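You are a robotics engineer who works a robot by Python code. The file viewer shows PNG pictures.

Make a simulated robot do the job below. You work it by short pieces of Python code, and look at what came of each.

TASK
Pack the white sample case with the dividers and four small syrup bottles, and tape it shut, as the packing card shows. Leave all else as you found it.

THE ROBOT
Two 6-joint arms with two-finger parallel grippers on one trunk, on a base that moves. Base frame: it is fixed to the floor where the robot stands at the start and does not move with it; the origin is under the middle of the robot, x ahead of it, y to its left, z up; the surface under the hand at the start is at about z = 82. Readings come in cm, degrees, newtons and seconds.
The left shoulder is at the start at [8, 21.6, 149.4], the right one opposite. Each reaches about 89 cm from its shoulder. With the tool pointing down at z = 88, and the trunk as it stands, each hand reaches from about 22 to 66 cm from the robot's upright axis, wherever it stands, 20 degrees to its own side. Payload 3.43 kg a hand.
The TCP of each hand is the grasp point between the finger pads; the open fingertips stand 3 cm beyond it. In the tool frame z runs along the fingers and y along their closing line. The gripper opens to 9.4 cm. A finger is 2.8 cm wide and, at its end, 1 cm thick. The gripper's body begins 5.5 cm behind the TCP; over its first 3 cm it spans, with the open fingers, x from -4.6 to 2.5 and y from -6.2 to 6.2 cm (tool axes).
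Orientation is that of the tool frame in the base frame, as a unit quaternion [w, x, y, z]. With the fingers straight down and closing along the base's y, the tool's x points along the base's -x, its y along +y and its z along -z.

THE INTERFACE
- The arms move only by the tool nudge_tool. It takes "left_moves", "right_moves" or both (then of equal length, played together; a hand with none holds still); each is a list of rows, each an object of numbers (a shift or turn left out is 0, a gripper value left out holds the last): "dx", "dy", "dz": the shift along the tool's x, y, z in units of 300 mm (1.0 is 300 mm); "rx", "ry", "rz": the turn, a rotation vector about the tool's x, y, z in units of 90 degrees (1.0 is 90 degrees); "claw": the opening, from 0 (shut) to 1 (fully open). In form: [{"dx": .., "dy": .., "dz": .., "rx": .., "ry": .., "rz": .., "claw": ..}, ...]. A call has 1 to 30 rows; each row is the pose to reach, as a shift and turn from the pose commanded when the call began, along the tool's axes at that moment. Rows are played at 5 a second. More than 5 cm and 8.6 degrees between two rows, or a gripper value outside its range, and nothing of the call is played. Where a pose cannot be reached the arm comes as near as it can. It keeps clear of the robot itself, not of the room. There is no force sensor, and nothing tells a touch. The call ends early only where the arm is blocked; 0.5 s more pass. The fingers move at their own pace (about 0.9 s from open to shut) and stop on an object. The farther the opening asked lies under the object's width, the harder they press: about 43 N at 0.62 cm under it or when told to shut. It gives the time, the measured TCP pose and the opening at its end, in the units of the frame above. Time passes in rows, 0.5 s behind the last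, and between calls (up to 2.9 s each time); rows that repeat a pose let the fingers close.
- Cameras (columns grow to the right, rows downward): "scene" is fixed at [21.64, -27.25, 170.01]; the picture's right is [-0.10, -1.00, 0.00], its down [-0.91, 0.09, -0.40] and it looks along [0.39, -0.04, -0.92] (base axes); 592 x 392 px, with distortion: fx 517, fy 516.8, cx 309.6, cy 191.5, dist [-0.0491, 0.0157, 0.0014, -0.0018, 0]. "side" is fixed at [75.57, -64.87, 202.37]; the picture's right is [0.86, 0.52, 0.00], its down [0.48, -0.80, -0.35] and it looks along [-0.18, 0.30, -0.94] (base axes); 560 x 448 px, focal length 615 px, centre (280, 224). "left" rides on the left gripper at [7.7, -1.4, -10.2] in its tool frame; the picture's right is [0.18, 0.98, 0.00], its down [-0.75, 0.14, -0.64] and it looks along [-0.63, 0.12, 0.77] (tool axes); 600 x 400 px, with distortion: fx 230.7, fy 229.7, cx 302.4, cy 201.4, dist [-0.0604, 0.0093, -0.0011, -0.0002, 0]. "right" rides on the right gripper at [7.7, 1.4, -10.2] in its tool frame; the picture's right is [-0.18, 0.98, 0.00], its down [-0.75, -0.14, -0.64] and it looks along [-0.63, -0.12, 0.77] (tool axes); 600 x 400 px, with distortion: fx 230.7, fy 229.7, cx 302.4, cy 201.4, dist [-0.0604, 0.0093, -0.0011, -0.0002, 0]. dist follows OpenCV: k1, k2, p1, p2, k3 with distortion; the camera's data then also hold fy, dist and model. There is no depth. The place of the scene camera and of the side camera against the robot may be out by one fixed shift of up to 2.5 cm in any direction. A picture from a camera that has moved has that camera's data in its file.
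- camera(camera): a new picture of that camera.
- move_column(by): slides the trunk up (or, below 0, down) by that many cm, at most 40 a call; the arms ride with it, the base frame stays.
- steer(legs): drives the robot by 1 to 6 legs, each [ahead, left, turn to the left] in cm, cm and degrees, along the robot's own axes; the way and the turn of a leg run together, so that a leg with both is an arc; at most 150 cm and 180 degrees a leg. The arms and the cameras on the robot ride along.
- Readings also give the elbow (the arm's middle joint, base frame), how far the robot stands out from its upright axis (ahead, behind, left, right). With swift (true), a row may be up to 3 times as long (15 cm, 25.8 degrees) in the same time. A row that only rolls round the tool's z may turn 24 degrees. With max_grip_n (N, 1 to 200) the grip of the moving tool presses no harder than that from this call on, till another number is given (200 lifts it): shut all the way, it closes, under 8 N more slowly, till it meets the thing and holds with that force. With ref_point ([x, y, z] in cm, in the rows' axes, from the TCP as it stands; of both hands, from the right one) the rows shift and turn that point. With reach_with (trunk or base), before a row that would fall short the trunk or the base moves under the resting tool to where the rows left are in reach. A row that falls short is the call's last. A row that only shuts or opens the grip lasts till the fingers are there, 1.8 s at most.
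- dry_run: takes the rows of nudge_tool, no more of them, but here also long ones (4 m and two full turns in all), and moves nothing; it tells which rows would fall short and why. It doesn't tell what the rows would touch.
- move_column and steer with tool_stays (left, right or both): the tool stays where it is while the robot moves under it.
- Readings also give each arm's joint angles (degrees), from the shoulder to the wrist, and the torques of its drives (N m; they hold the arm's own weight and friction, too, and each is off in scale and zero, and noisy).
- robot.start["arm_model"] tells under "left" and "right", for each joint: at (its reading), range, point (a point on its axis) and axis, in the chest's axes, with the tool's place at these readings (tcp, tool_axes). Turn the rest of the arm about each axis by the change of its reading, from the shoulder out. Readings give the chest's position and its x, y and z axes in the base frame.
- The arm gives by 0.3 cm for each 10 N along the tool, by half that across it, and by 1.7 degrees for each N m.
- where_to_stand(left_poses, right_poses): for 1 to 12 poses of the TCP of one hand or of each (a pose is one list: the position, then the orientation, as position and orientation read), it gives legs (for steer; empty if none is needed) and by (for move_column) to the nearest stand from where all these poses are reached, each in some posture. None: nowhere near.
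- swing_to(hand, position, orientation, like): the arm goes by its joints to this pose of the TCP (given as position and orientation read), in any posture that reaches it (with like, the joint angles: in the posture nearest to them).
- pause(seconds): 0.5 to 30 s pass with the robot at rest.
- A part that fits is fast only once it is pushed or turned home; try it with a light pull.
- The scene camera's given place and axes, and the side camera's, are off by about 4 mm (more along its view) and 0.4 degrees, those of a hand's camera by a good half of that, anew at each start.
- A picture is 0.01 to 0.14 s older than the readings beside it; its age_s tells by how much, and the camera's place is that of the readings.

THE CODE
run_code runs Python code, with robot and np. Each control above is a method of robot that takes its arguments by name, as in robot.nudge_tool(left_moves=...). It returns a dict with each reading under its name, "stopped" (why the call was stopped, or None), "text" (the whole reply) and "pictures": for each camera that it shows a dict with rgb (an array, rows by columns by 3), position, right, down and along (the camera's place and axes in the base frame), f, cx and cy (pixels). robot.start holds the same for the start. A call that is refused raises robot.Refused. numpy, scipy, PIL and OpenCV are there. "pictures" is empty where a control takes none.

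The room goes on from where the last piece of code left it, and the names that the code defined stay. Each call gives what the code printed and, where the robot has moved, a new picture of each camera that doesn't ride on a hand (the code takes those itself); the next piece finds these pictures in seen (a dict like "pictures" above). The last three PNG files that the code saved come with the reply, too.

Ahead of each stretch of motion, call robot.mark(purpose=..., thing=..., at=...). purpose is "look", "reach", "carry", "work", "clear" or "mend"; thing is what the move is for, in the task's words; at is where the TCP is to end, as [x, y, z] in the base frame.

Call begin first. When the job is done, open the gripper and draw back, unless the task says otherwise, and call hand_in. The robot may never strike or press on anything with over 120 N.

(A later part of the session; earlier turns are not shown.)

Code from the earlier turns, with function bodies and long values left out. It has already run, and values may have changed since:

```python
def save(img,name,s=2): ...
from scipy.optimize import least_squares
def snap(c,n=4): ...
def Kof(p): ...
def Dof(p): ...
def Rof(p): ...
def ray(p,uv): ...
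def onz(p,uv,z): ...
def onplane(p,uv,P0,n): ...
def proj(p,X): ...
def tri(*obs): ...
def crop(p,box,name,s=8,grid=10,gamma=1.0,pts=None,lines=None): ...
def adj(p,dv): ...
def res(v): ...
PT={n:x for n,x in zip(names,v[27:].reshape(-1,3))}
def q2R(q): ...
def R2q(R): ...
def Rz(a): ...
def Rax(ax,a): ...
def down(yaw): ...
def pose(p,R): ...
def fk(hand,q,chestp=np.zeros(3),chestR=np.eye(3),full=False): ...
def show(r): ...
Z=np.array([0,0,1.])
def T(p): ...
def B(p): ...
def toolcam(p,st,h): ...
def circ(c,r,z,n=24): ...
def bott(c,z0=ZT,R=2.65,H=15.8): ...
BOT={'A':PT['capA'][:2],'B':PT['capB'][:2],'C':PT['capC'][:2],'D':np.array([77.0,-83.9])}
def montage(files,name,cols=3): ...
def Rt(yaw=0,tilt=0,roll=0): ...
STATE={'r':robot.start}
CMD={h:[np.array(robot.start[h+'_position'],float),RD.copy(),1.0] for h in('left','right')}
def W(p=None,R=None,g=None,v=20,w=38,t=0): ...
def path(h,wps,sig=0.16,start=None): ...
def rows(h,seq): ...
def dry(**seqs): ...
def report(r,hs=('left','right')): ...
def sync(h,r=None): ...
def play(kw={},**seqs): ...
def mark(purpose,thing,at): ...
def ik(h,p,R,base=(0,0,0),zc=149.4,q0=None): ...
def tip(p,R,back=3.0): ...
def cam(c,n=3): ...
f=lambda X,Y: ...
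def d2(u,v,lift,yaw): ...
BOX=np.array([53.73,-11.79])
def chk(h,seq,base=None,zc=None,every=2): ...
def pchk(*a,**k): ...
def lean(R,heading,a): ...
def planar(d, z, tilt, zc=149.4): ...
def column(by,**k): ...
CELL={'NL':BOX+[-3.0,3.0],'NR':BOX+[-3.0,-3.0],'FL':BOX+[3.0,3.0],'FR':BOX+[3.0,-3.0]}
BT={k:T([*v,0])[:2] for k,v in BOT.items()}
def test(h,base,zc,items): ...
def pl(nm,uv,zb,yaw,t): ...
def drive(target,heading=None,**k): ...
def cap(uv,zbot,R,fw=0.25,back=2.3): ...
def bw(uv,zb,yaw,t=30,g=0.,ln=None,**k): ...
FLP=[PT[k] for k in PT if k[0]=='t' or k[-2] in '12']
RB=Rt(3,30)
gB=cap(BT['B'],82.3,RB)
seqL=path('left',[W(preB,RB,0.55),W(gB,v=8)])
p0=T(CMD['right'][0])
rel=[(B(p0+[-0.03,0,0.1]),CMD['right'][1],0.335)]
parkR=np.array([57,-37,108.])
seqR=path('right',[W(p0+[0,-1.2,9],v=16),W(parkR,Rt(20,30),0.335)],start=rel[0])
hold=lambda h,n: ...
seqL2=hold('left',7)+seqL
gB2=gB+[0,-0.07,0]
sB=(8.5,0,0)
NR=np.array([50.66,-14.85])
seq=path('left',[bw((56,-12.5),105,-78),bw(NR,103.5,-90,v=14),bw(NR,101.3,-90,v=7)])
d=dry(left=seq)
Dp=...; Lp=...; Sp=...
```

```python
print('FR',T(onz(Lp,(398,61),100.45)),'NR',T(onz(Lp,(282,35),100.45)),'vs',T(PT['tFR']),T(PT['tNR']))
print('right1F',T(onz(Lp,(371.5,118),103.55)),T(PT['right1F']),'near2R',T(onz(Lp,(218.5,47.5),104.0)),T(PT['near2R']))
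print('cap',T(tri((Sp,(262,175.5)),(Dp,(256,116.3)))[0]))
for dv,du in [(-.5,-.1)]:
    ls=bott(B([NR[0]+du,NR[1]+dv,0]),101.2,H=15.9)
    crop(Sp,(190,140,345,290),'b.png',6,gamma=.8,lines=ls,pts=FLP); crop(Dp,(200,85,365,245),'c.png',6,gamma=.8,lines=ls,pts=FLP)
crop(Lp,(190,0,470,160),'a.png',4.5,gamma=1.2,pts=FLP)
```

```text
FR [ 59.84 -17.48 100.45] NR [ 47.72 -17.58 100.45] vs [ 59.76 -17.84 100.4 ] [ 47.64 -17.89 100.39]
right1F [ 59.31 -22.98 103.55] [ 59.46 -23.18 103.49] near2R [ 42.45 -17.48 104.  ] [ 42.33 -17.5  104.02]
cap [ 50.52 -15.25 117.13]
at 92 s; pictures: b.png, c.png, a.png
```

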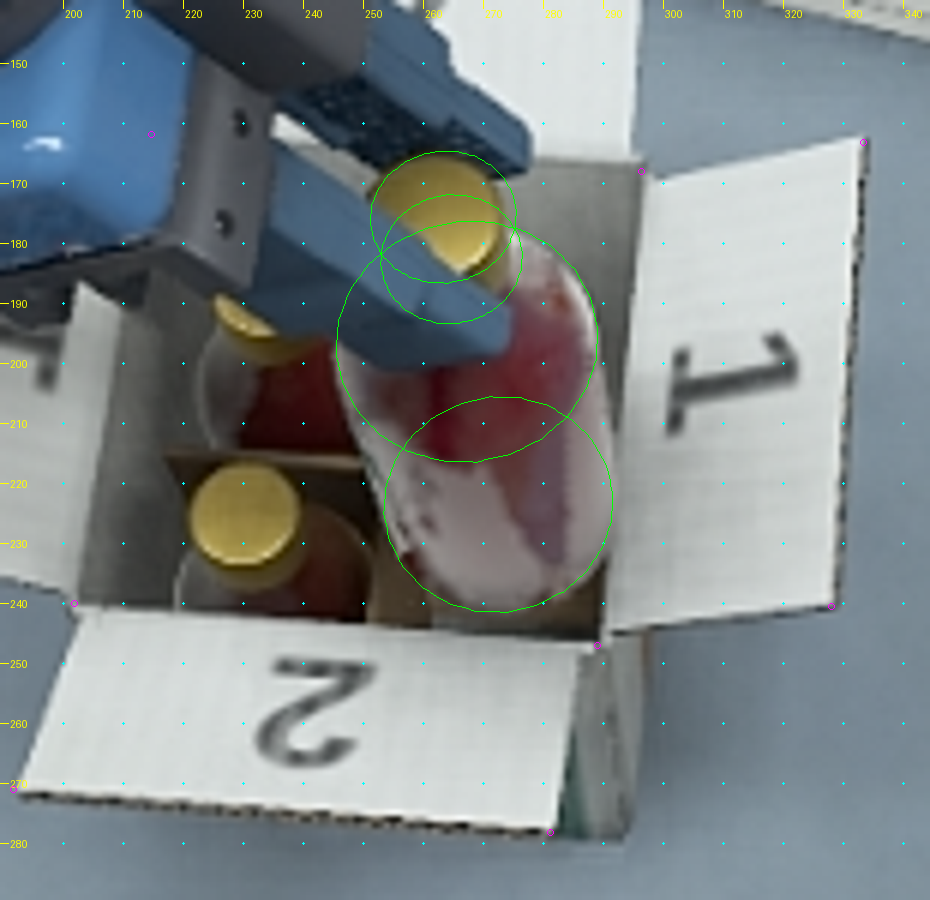

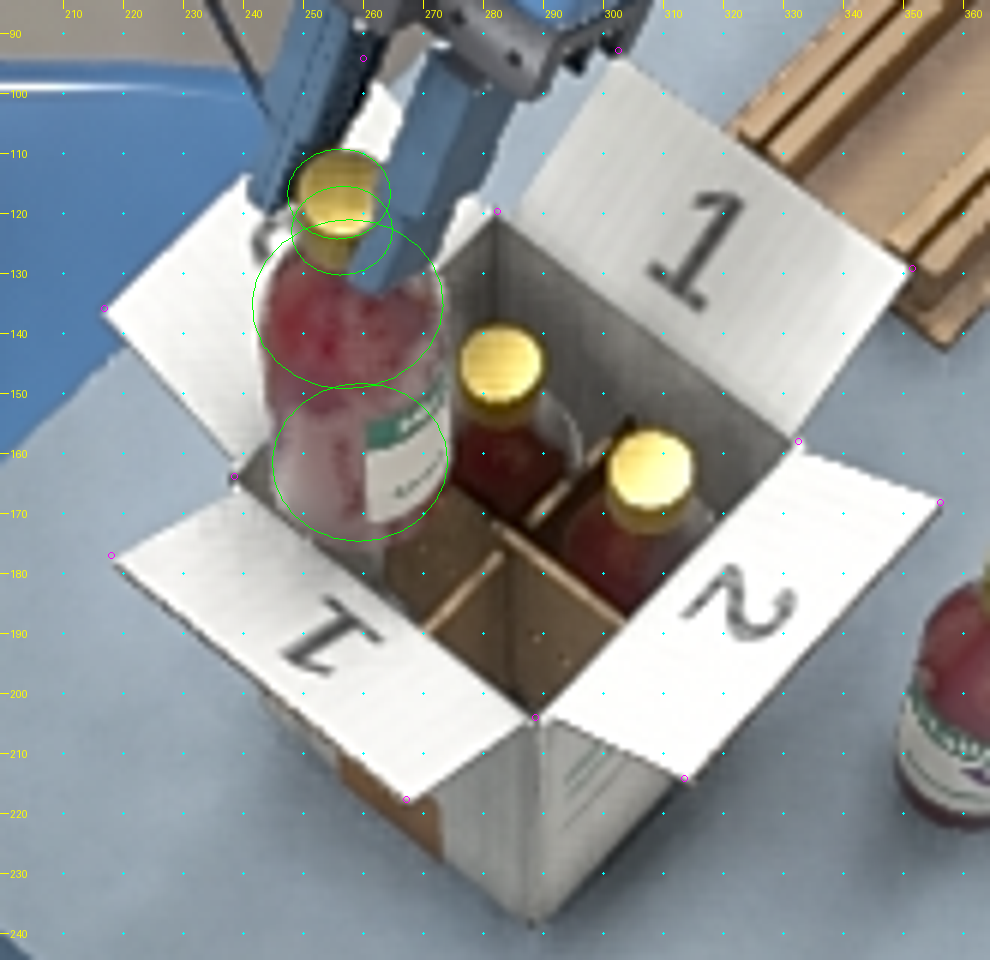

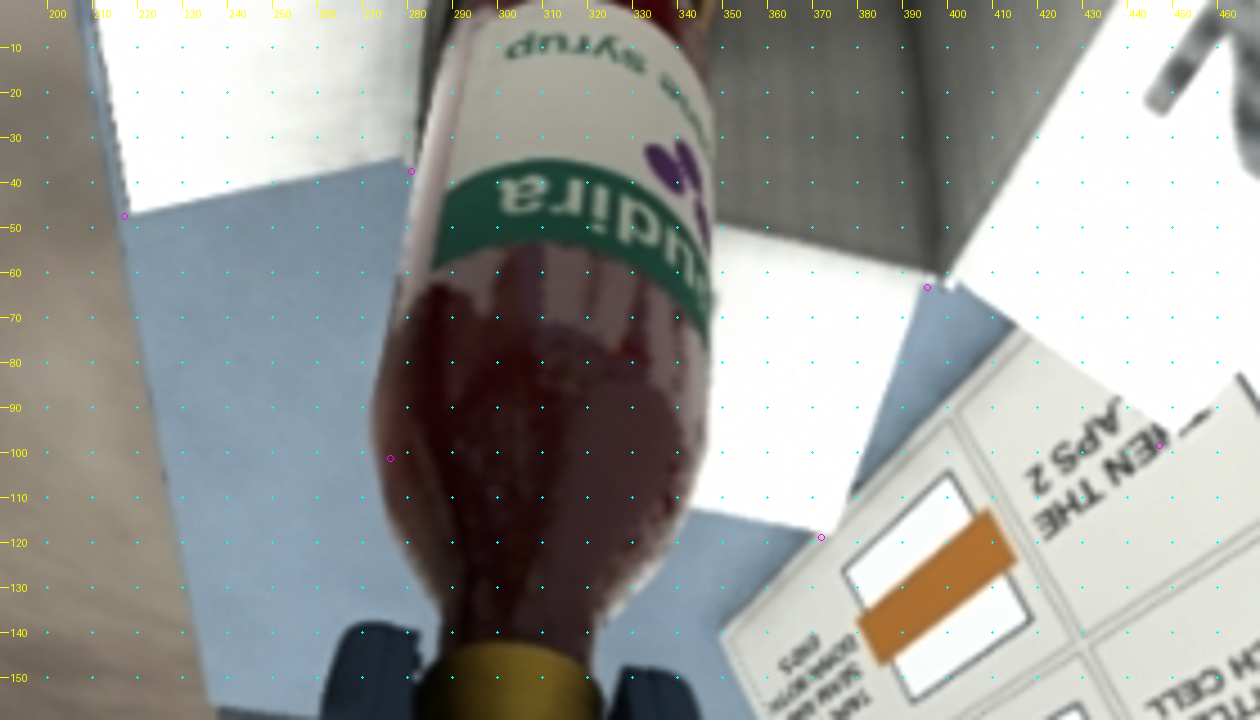

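```python
p0=T(CMD['left'][0]); sh=np.array([0.15,0.42,0]); e=p0+sh+[0,0,-18.25]
seq=path('left',[W(p0+sh+[0,0,-.2],v=2.5),W(p0+sh+[0,0,-8],v=10),W(e+[0,0,1.2],v=15),W(e,v=4)],sig=.12)
mark('carry','syrup bottle (far middle)',e)
r=play(left=seq)
Lp=cam('left'); Sp=cam('scene')
crop(Lp,(130,0,470,260),'a.png',3,gamma=.7); crop(Sp,(130,100,345,290),'b.png',4,gamma=.8,pts=FLP)
```

```text
left T [ 50.58 -13.63 100.03] err [-0.23 -0.1   0.04] rot [ 0.07 -0.14  0.14] gap 2.63 q [-43.7, 16.0, 0.0, 82.8, 24.8, -81.9, -56.4] tq [-0.21, 18.18, -0.04, 8.06, 0.79, 0.43, -0.08]
t 94.3 stopped None trunk [-83.6, 0.4] base [8.13, -2.52, 0.4]
at 94 s; pictures: scene, side, a.png, b.png
```

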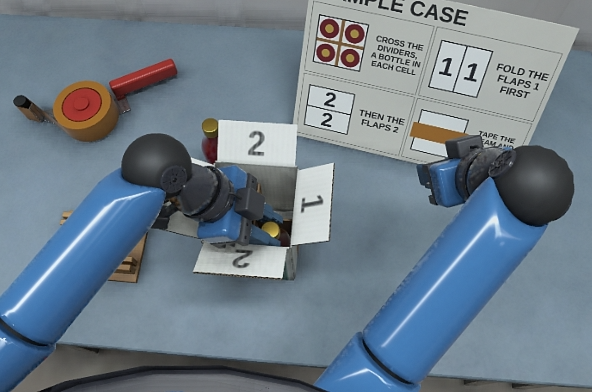

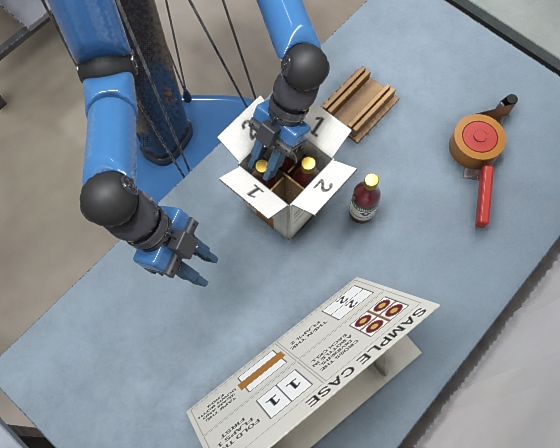

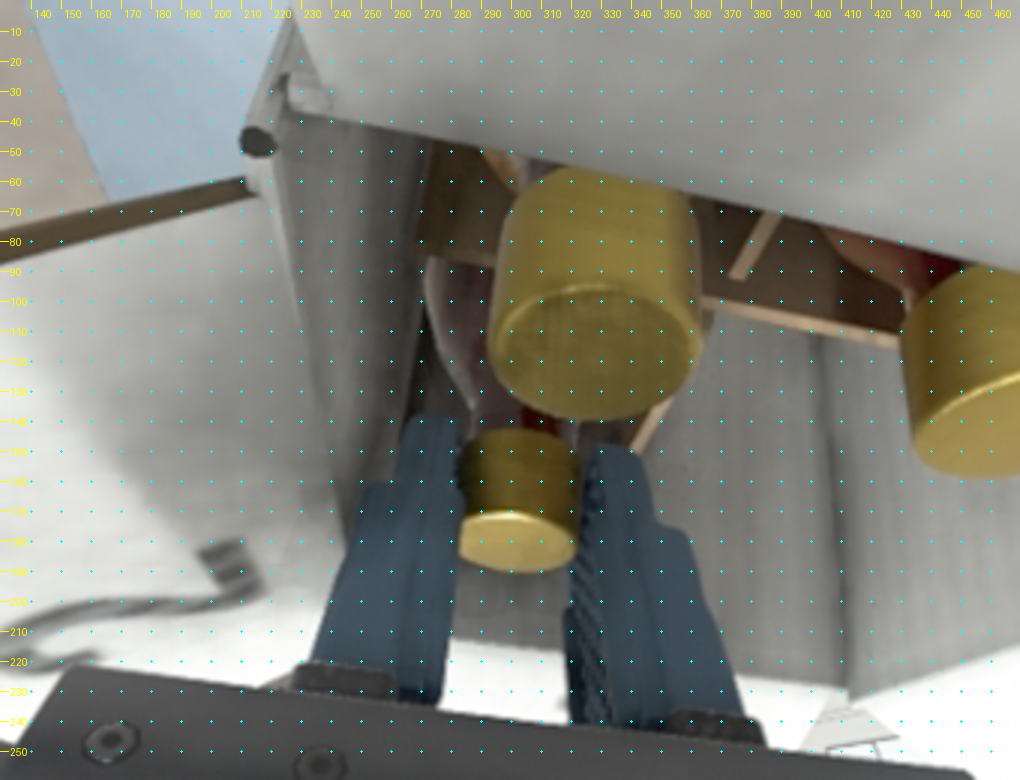

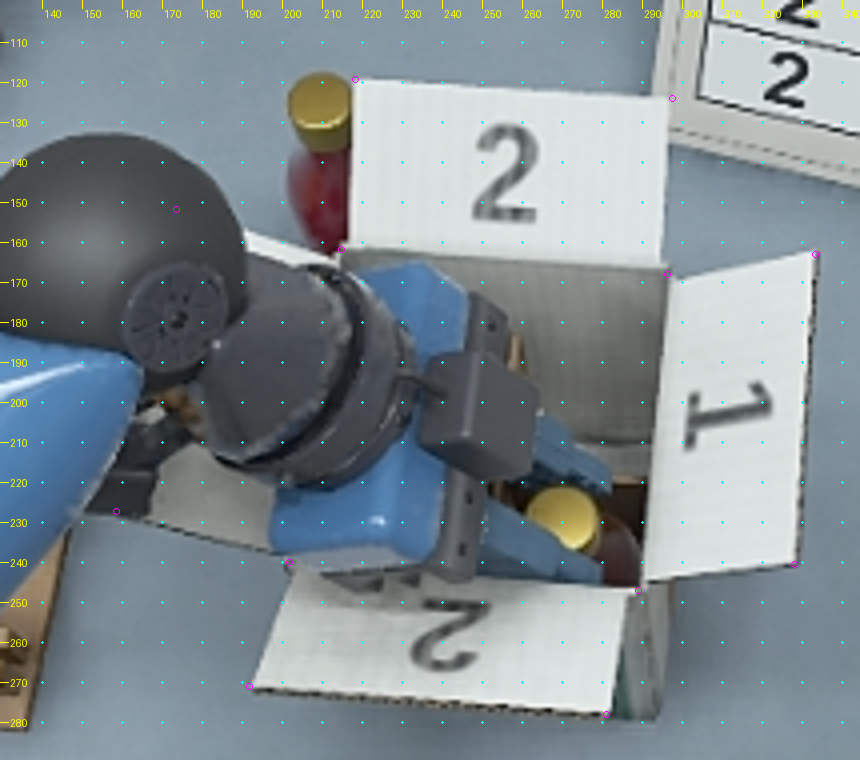

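```python
p0=T(CMD['left'][0]); RA=Rt(-90,30)
rel=[(B(p0+[0.03,0,-0.15]),CMD['left'][1],0.0),(B(p0+[0.03,0,-0.15]),CMD['left'][1],0.335)]
gA=cap((67.45,-3.05),82.3,RA)
seq=path('left',[W(p0+[0.1,1.0,9.3],v=16),W(gA+[0,3.5,10],RA,0.5),W(gA-5*T(RA[:,2]),v=14),W(gA,v=8)],start=rel[-1]); d=dry(left=seq)
if 'every row' in d['text']:
    mark('clear','syrup bottle (far middle)',p0+[0.1,1.0,9.3])
    r=play(left=rel)
    mark('reach','syrup bottle (behind the case)',gA)
    r=play(left=seq)
    Lp=cam('left'); Sp=cam('scene'); Dp=cam('side')
    crop(Lp,(130,0,470,260),'a.png',3.5,gamma=.9,lines=bott(B([67.45,-3.05,0]),H=15.9)); crop(Sp,(150,90,345,290),'b.png',5,gamma=.8,pts=FLP)
```

```text
17 rows: every row is in reach
left T [ 50.82 -13.61 100.01] err [-0.02 -0.08  0.17] rot [ 0.16 -0.08  0.05] gap 3.37 q [-43.6, 16.1, 0.0, 82.3, 24.9, -81.5, -56.6] tq [-0.51, 13.33, -0.01, 5.77, 0.61, -0.57, -0.08]
t 96.1 stopped None trunk [-83.6, 0.4] base [8.13, -2.53, 0.4]
left T [67.23 -2.16 99.32] err [-0.22 -0.01  0.08] rot [0.3  0.09 0.  ] gap 4.62 q [-24.2, 37.7, 0.0, 46.3, 29.6, -78.0, -80.8] tq [-0.85, 20.39, 0.07, 6.02, 0.56, -0.35, 0.0]
t 100.6 stopped None trunk [-83.6, 0.4] base [8.13, -2.52, 0.4]
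at 101 s; pictures: scene, side, a.png, b.png
```

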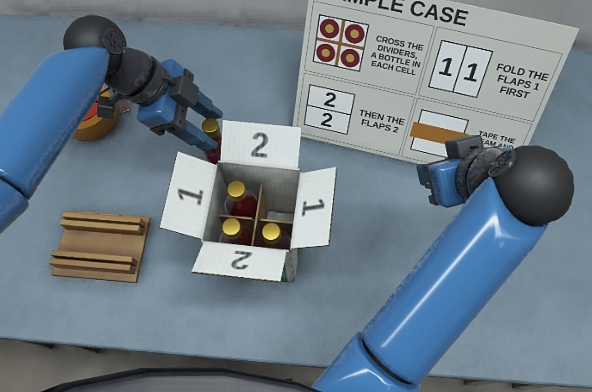

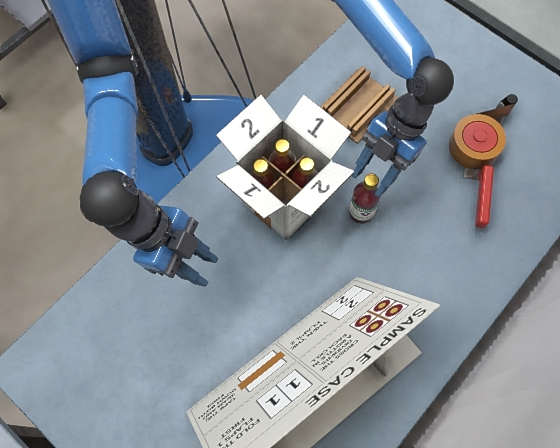

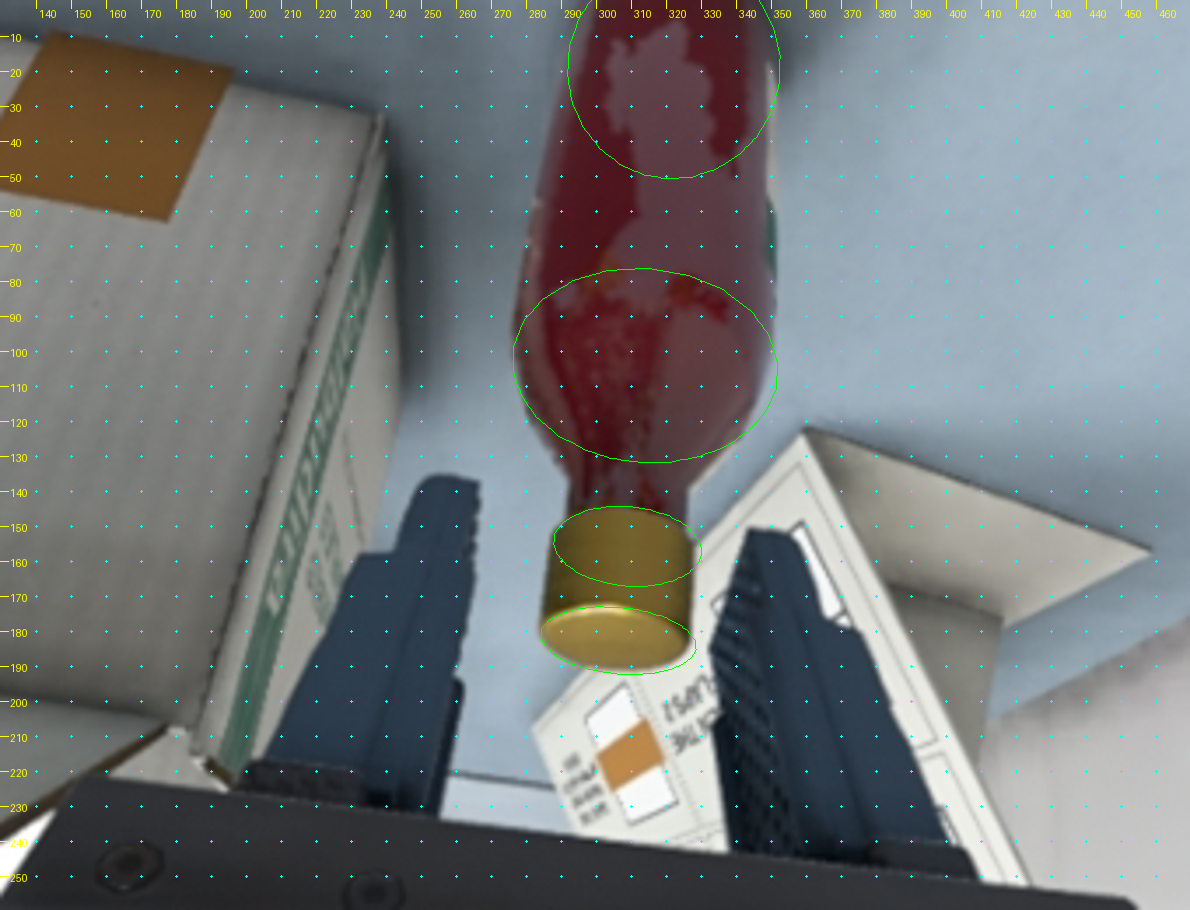

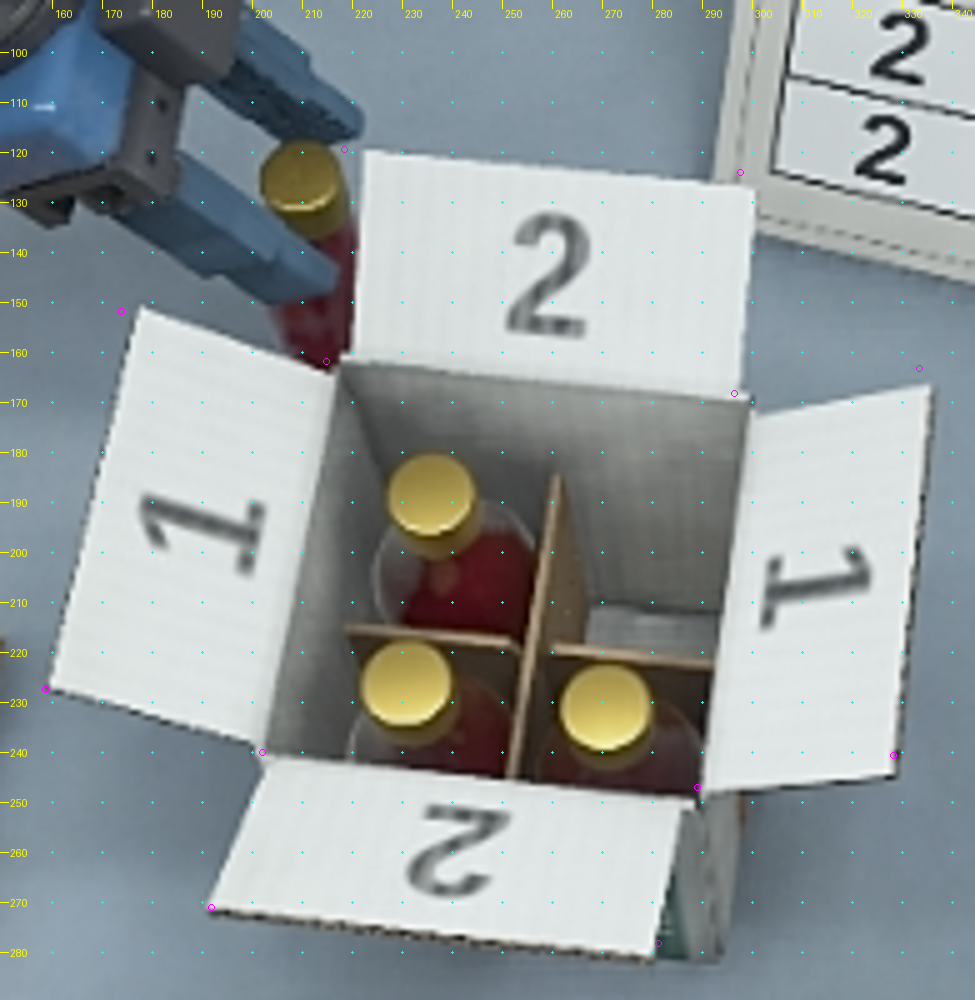

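```python
def boxpt(k,prm):
    p=T(PT[k]); c=np.array([*BOX,0]); return Rz(prm[2])@(p-c)+c+[prm[0],prm[1],0]
def fitbox(obs):
    s=least_squares(lambda x:np.concatenate([proj(p,B(boxpt(k,x)))-uv for p,k,uv in obs]),np.zeros(3)); print('box',s.x,'rms',np.sqrt(np.mean(s.fun**2))); return s.x
bx=fitbox([(Sp,k,uv) for k,uv in dict(far2L=(222.1,119.5),far2R=(300.9,127.1),left1F=(177.7,150.9),left1N=(159.3,227.3),right1F=(335.5,166.5),right1N=(328.5,243.9),near2L=(190.9,271.5),near2R=(279.5,280.9)).items()])
BC=BOX+bx[:2]; print([T(onz(Sp,uv,94.6)) for uv in [(260.7,184.5),(255.5,219),(291.5,222),(219,215)]])
FRc=BC+(Rz(bx[2])@[3.05,-3.08,0])[:2]; print(BC,FRc)
aim=FRc+[0.15,0.33]
gA2=gA+[0.12,0,0]
seq=path('left',[W(gA2+[0.3,0.6,4],v=11),bw((69.5,0.5),104.5,-72),bw((66,-3),105.2,-75),bw((58,-13),105,-88,v=18),bw(aim,103.5,-90+bx[2],v=14),bw(aim,101.3,-90+bx[2],v=7)],start=(B(gA2),RA,0.)); pchk('left',seq,every=3); d=dry(left=seq)
if 'every row' in d['text']:
    r=play(left=[(B(gA2),RA,0.)])
    mark('carry','syrup bottle (behind the case)',T(seq[-1][0]))
    r=play(left=seq)
    Lp=cam('left'); Sp=cam('scene'); Dp=cam('side')
    ls=bott(B([*FRc,0]),101.3); FLP=[B(boxpt(k,bx)) for k in PT if k[0]=='t' or k[-2] in '12']
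    crop(Sp,(190,100,345,260),'b.png',6,gamma=.8,lines=ls,pts=FLP); crop(Dp,(200,85,365,245),'c.png',6,gamma=.8,lines=ls,pts=FLP)
```

```text
box [-0.2  -0.22 -1.64] rms 0.45923629340525013
[array([ 59.25, -12.1 ,  94.6 ]), array([ 53.44, -11.97,  94.6 ]), array([ 53.38, -17.51,  94.6 ]), array([53.65, -6.29, 94.6 ])]
[ 53.53 -12.01] [ 56.49 -15.18]
0 [67.6 -2.1 99.6] [-24.  38.  46.  30. -78. -81.] 0.0
3 [ 68.1  -1.  106.4] [-23.  36.  62.  29. -89. -72.] 0.0
6 [ 68.9   0.7 117.5] [ -22.   38.   80.   27. -102.  -55.] 0.0
9 [ 64.5  -3.8 122.1] [ -28.   37.   91.   27. -109.  -47.] 0.0
12 [ 58.4 -11.6 121.6] [ -37.   35.   94.   28. -110.  -47.] 0.0
15 [ 56.7 -13.9 118.5] [ -40.   33.   91.   27. -106.  -50.] 0.0
16 [ 56.7 -13.9 118.2] [ -40.   32.   91.   27. -106.  -50.] 0.0
17 rows: every row is in reach
left T [67.29 -2.19 99.29] err [-0.28 -0.04  0.05] rot [ 0.24 -0.15  0.07] gap 2.62 q [-24.3, 37.7, 0.0, 46.3, 29.5, -77.7, -80.9] tq [-0.45, 21.3, 0.01, 5.84, 0.36, -0.16, -0.07]
t 101.8 stopped None trunk [-83.6, 0.4] base [8.13, -2.52, 0.4]
left T [ 56.51 -13.97 118.15] err [-0.16 -0.02 -0.09] rot [0.11 0.01 0.15] gap 2.62 q [-40.2, 32.0, 0.0, 91.3, 27.1, -106.2, -50.0] tq [-0.33, 22.63, 0.08, 7.29, 0.87, 0.41, -0.04]
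t 105.4 stopped None trunk [-83.6, 0.4] base [8.13, -2.52, 0.4]
at 105 s; pictures: scene, side, b.png, c.png
```

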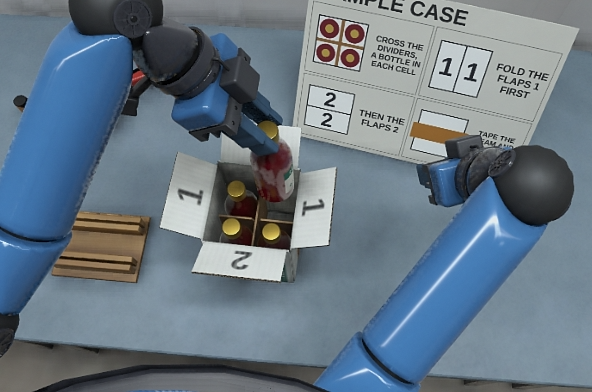

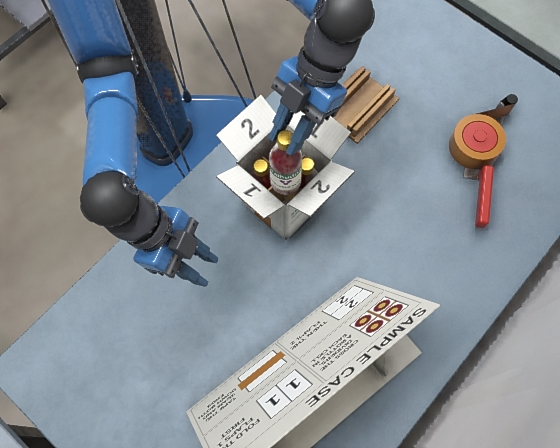

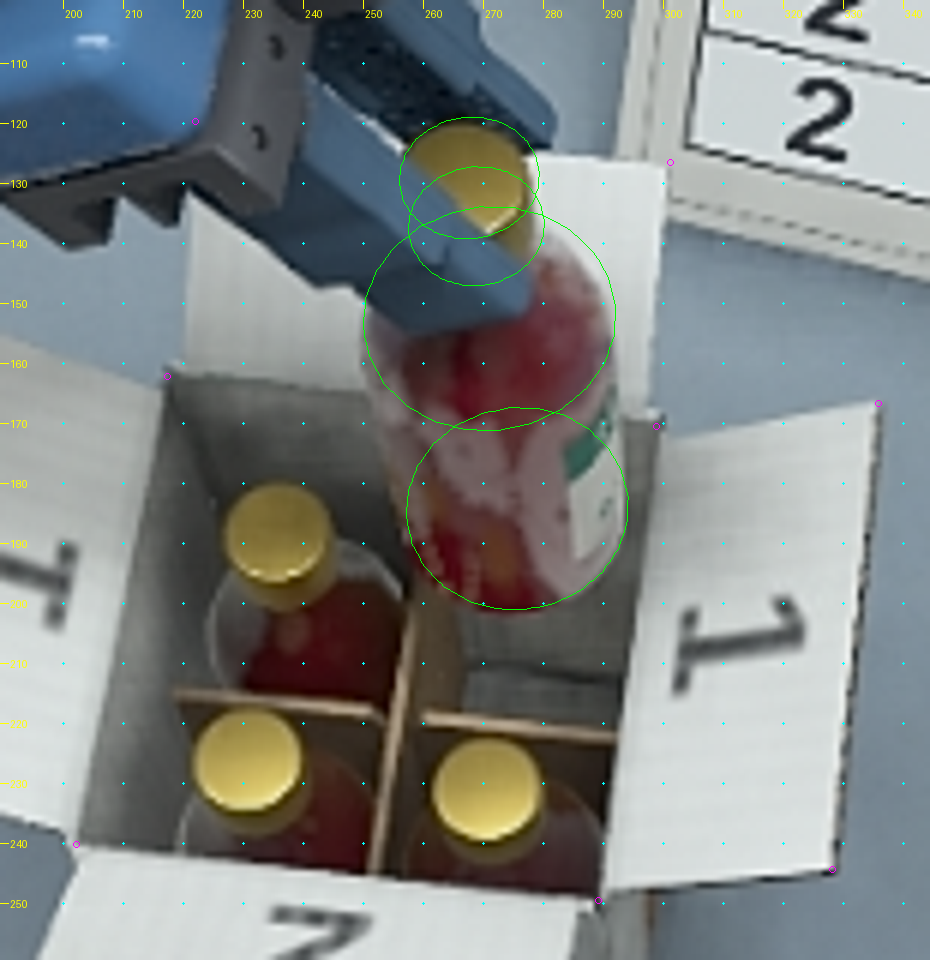

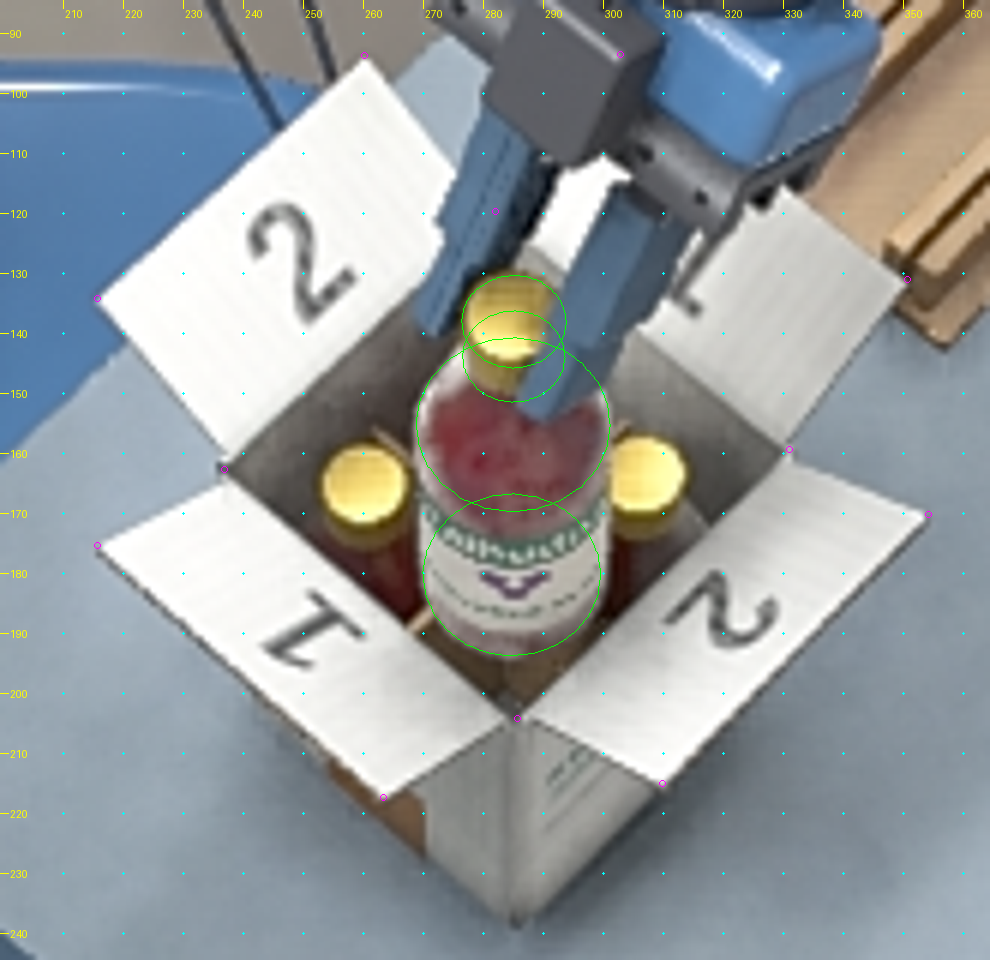

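```python
p0=T(CMD['left'][0]); sh=np.array([-0.03,0.0,0]); e=p0+sh+[0,0,-18.35]
seq=path('left',[W(p0+sh+[0,0,-8],v=11),W(e+[0,0,1.2],v=15),W(e,v=4)],sig=.12)
mark('carry','syrup bottle (behind the case)',e)
r=play(left=seq)
Lp=cam('left'); Sp=cam('scene')
crop(Lp,(130,0,470,260),'a.png',2.5,gamma=.7); crop(Sp,(130,100,345,290),'b.png',4,gamma=.8,pts=FLP)
```

```text
left T [ 56.59 -13.89  99.98] err [-0.04  0.06  0.09] rot [0.11 0.01 0.15] gap 2.62 q [-40.1, 25.6, 0.0, 68.1, 26.4, -79.6, -63.2] tq [-0.47, 18.4, 0.14, 6.81, 0.85, 0.02, -0.1]
t 107.8 stopped None trunk [-83.6, 0.4] base [8.13, -2.52, 0.4]
at 108 s; pictures: scene, side, a.png, b.png
```

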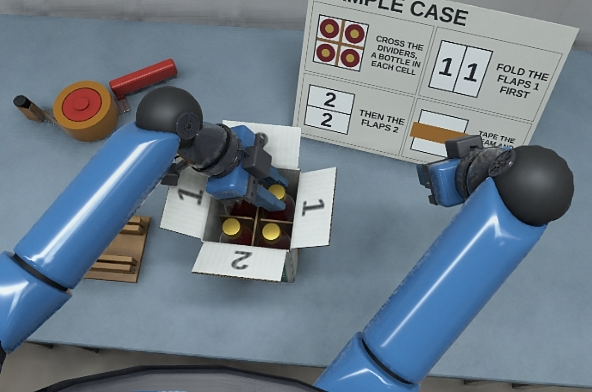

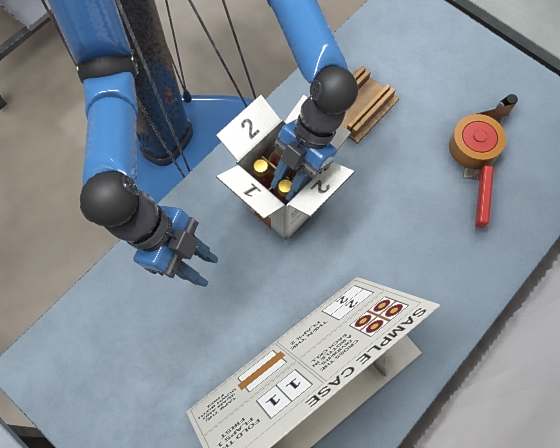

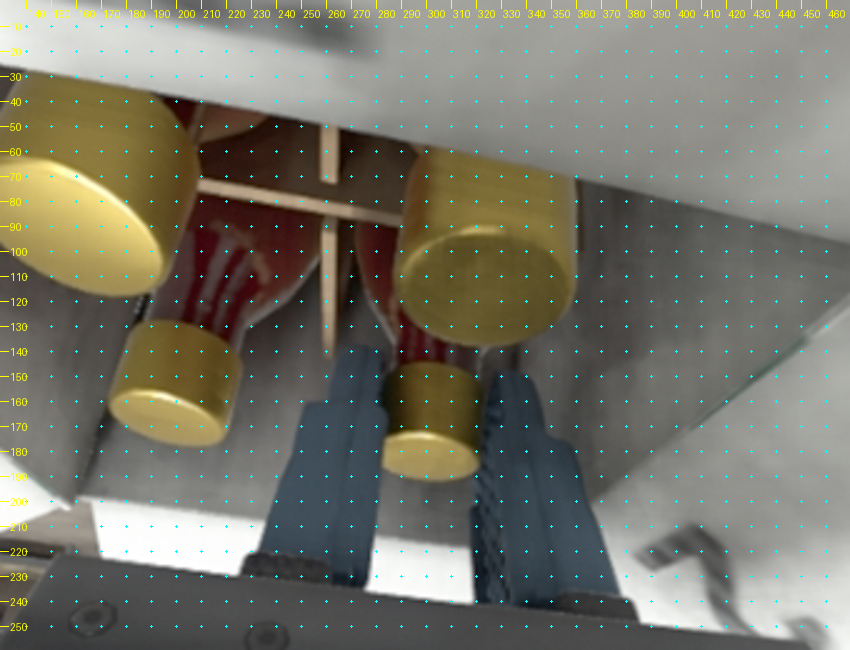

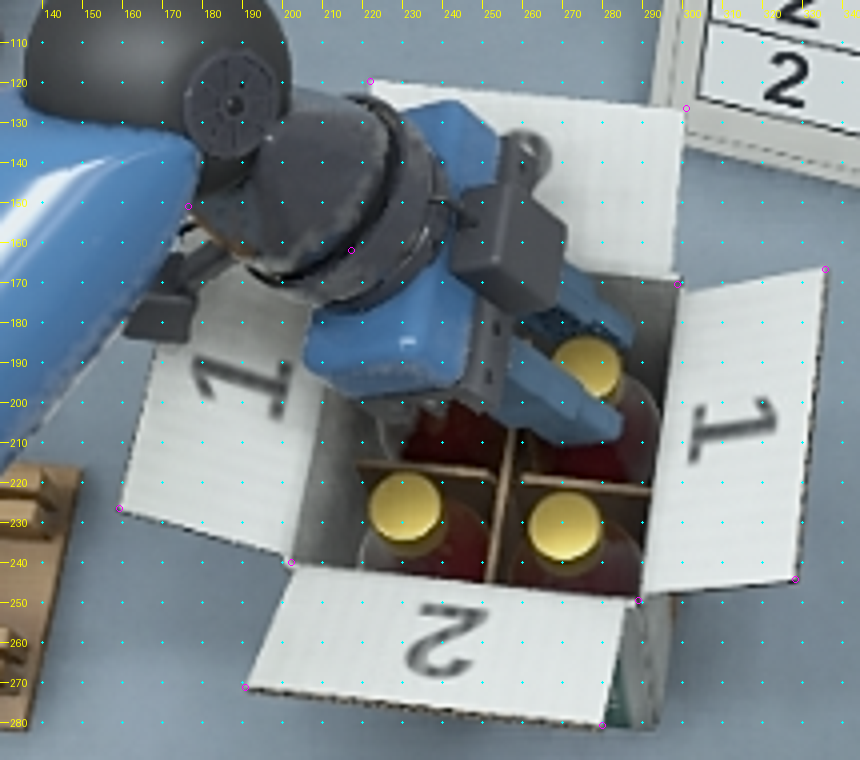

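```python
BCa=BC+[0.12,0.28]; BY=bx[2]
def bp(a,b,z): return np.array([*(BCa+(Rz(BY)@[a,b,0])[:2]),z])
def bdir(a,b): return Rz(BY)@np.array([a,b,0.])
FP=[]
for zt in np.arange(-5.5,3.01,.25):
    wx=1.4 if zt>1.0 else 1.8; wy=(0.75 if zt>2.7 else 1.0) if zt>0.2 else 1.45
    FP+=[(sx*wx,sy*wy,zt) for sx in(-1,1) for sy in(-1,1)]
FP=np.array(FP)
def flapTCP(o,zh,th,R,r=4.0,along=0.,clear=0.):
    o=bdir(*o); t=np.cross(Z,o); a=np.radians(th)
    d=np.cos(a)*o+np.sin(a)*Z; n=np.sin(a)*o-np.cos(a)*Z
    H=bp(0,0,zh)+6.23*o+along*t
    Q=T((FP-[0,0,3])@R.T)           # finger points about the tip centre, table axes
    m=((Q@d+r)<6.15)&(np.abs(Q@t+along)<5.8)
    h=0.15+clear-np.min(Q[m]@n)
    return H+r*d+h*n-3*T(R[:,2])
RL1=Rt(-90+BY,60); RR1=Rt(78+BY,60)
for th in (25,32,60,90,120,150,180,188):
    pl_=flapTCP((0,1),100.3,th,RL1); pr=flapTCP((0,-1),100.3,th,RR1)
    print(th,pl_,pr)
base=(*T(STATE['r']['chest position'])[:2],0.3)
test('left',base,150.4,[(th,flapTCP((0,1),100.3,th,RL1),RL1) for th in(25,90,188)])
test('right',base,150.4,[(th,flapTCP((0,-1),100.3,th,RR1),RR1) for th in(25,90,188)])
```

```text
25 [ 54.03   1.62 101.55] [ 52.72 -25.06 101.44]
32 [ 54.03   1.48 102.33] [ 52.73 -24.93 102.22]
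60 [ 53.99   0.27 104.58] [ 52.76 -23.77 104.52]
90 [ 53.92  -2.06 105.8 ] [ 52.83 -21.47 105.8 ]
120 [ 53.85  -4.78 105.34] [ 52.91 -18.74 105.41]
150 [ 53.81  -5.95 104.54] [ 52.94 -17.49 104.61]
180 [ 53.79  -6.91 103.16] [ 52.97 -16.49 103.16]
188 [ 53.78  -7.07 102.68] [ 52.98 -16.32 102.7 ]
  25 [ 54.    1.6 101.6] [-13.  11.  79.  60. -89. -89.] 0.0
  90 [ 53.9  -2.1 105.8] [-18.  11.  87.  59. -88. -80.] 0.0
  188 [ 53.8  -7.1 102.7] [-25.  12.  79.  59. -80. -82.] 0.0
  25 [ 52.7 -25.1 101.4] [  48.   -0.   92.   58. -111. -100.] 0.0
  90 [ 52.8 -21.5 105.8] [  43.   -3.  104.   62. -111.  -90.] 0.0
  188 [ 53.  -16.3 102.7] [  34.   -7.  102.   60. -101.  -91.] 0.0
at 108 s; pictures: none, as the robot has not moved
```

```python
p0=T(CMD['left'][0])
rel=[(B(p0),CMD['left'][1],0.325)]
aL=flapTCP((0,1),100.3,24,RL1); aR=flapTCP((0,-1),100.3,24,RR1)
sL=path('left',[W(p0+[0,1.0,9.3],v=16),W(aL+[0,1.5,7.3],RL1,0.),W(aL+[0,3.0,4],v=16),W(aL+[0,2.6,0.3],v=14),W(aL,v=10)],start=rel[0])
sR=path('right',[W(aR+[0,-4.5,1.5],RR1,0.,w=28),W(aR,v=6)])
n=max(len(sL),len(sR)); sR=hold('right',n-len(sR))+sR; sL=sL+[sL[-1]]*(n-len(sL))
ths=list(range(36,181,12))+[186]
fL=path('left',[W(flapTCP((0,1),100.3,t,RL1),t=.16,v=30) for t in ths],sig=.1,start=sL[-1])
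fR=path('right',[W(flapTCP((0,-1),100.3,t,RR1),t=.16,v=30) for t in ths],sig=.1,start=sR[-1])
d1=dry(left=sL,right=sR); d=dry(left=sL[::2]+fL,right=sR[::2]+fR)
if 'every row' in d['text'] and 'every row' in d1['text']:
    mark('clear','syrup bottle (behind the case)',p0+[0,1,9.3])
    r=play(left=rel)
    mark('reach','flaps 1',aL)
    r=play(left=sL,right=sR)
    Sp=cam('scene'); Dp=cam('side'); Lp=cam('left')
    crop(Sp,(110,100,385,290),'a.png',4,gamma=.8,pts=FLP); crop(Dp,(180,55,385,265),'b.png',4,gamma=.8,pts=FLP); save(Lp['rgb'],'c.png',1.8)
```

```text
18 rows: right hand would fall short: row 13 (row 13: joint 5 at its end (1 is at the shoulder); short by 0.7 cm and 3.0 degrees; another posture of the arm reaches the last pose; with reach_with the robot looks for a place from which the rows are in reach)
22 rows: right hand would fall short: row 7 (row 7: joint 5 at its end (1 is at the shoulder); short by 0.3 cm and 2.0 degrees; another posture of the arm reaches the last pose; with reach_with the robot looks for a place from which the rows are in reach)
at 108 s; pictures: scene, side
```

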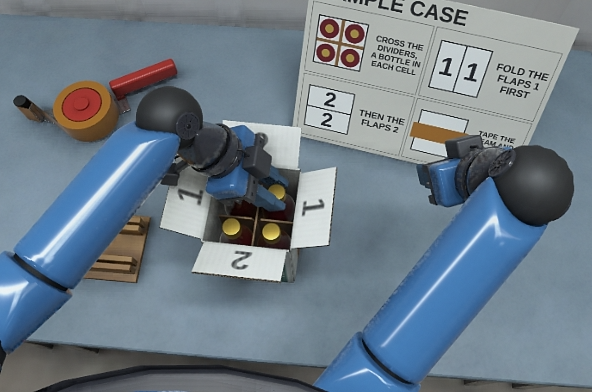

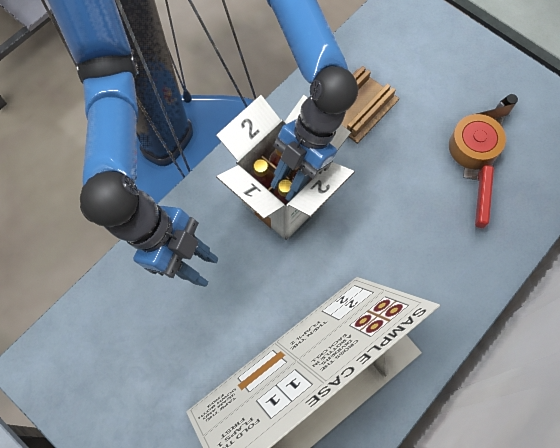

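```python
sR=path('right',[W(aR+[0.5,-4.0,1.0],Rt(66+BY,57),0.,w=28),W(aR,RR1,v=6,w=20)])
n=max(len(sL),len(sR)); sR=hold('right',n-len(sR))+sR; sL=sL+[sL[-1]]*(n-len(sL))
d1=dry(left=sL,right=sR); d=dry(left=sL[::2]+fL,right=sR[::2]+fR)
if 'every row' in d['text'] and 'every row' in d1['text']:
    mark('clear','syrup bottle (behind the case)',p0+[0,1,9.3])
    r=play(left=rel)
    mark('reach','flaps 1',aL)
    r=play(left=sL,right=sR)
    Sp=cam('scene'); Dp=cam('side'); Lp=cam('left')
    crop(Sp,(110,100,385,290),'a.png',4,gamma=.8,pts=FLP); crop(Dp,(180,55,385,265),'b.png',4,gamma=.8,pts=FLP); save(Lp['rgb'],'c.png',1.8)
```

```text
18 rows: every row is in reach
22 rows: every row is in reach
left T [ 56.62 -13.76  99.56] err [-0.01  0.18 -0.33] rot [ 0.02 -0.05  0.24] gap 3.05 q [-40.1, 25.6, 0.0, 67.7, 26.5, -79.2, -63.5] tq [-0.76, 17.74, 0.04, 6.5, 0.43, 0.02, -0.04]
t 108.6 stopped None trunk [-83.6, 0.4] base [8.13, -2.52, 0.4]
left T [ 53.8    1.63 101.28] err [-0.23 -0.   -0.16] rot [-0.   -0.15  0.12] gap 0.0 q [-13.3, 10.4, 0.0, 79.4, 60.0, -88.8, -89.8] tq [-0.36, 13.5, 0.15, 5.81, 1.08, -0.32, -0.06]
right T [ 52.87 -24.97 101.37] err [0.14 0.11 0.04] rot [ 0.02 -0.1  -0.25] gap 0.0 q [47.6, -0.4, 0.0, 92.4, 58.5, -111.0, -100.4] tq [-0.15, 5.98, -0.21, 6.07, 0.99, -0.23, 0.06]
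t 112.6 stopped None trunk [-83.6, 0.4] base [8.13, -2.52, 0.4]
at 113 s; pictures: scene, side, a.png, b.png, c.png
```

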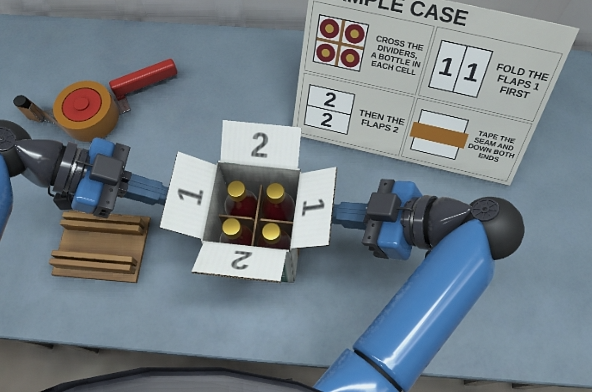

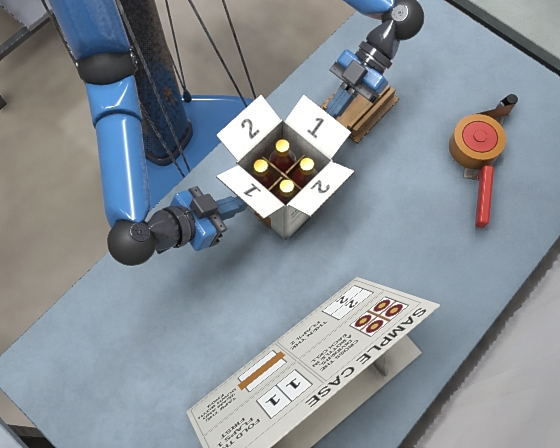

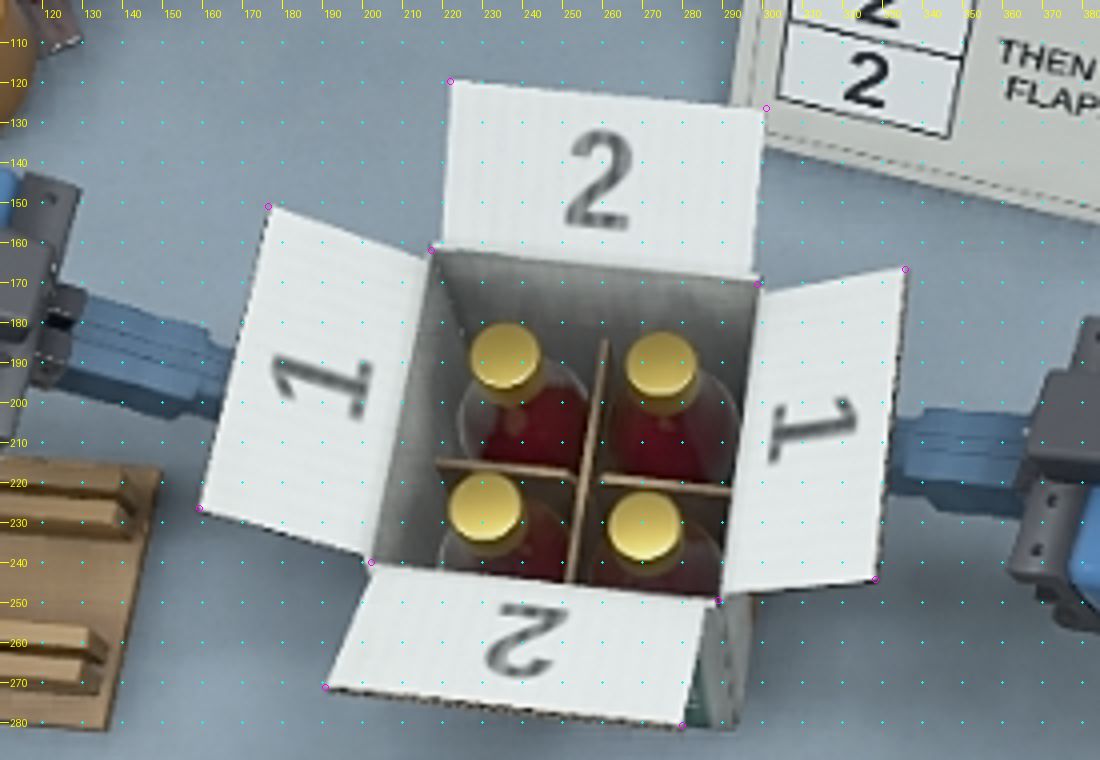

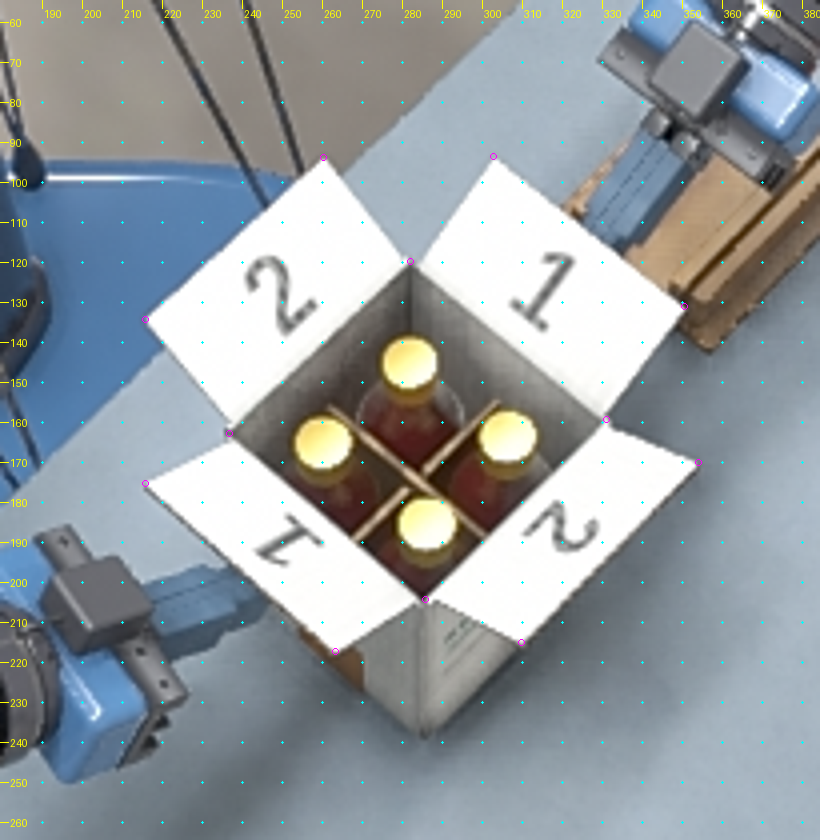

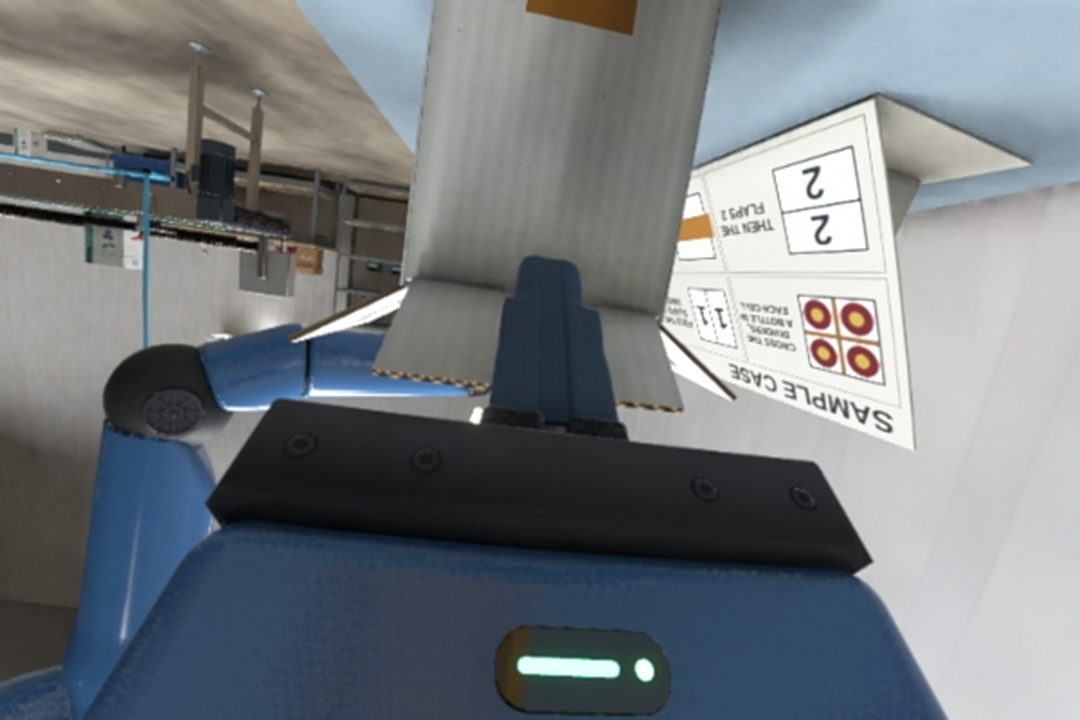

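```python
mark('work','flaps 1',T(fL[-1][0]))
r=play(left=fL,right=fR)
Sp=cam('scene'); Dp=cam('side'); Lp=cam('left')
crop(Sp,(130,100,365,290),'a.png',5,gamma=1.3,pts=FLP); crop(Dp,(190,65,375,255),'b.png',5,gamma=1.3,pts=FLP); save(Lp['rgb'],'c.png',2)
```

```text
left T [ 53.61  -7.12 102.78] err [-0.17 -0.09 -0.02] rot [-0.23 -0.11 -0.11] gap 0.0 q [-25.0, 11.9, 0.0, 79.8, 59.3, -79.6, -82.2] tq [-0.3, 12.05, 0.18, 4.62, 0.37, -0.22, -0.08]
right T [ 53.05 -16.21 102.99] err [0.08 0.15 0.17] rot [ 0.13 -0.21 -0.23] gap 0.0 q [34.4, -7.3, 0.0, 102.4, 60.6, -101.2, -90.7] tq [-0.62, 4.08, -0.04, 5.18, 0.41, -0.03, 0.07]
t 115.5 stopped None trunk [-83.6, 0.4] base [8.13, -2.52, 0.4]
at 116 s; pictures: scene, side, a.png, b.png, c.png
```

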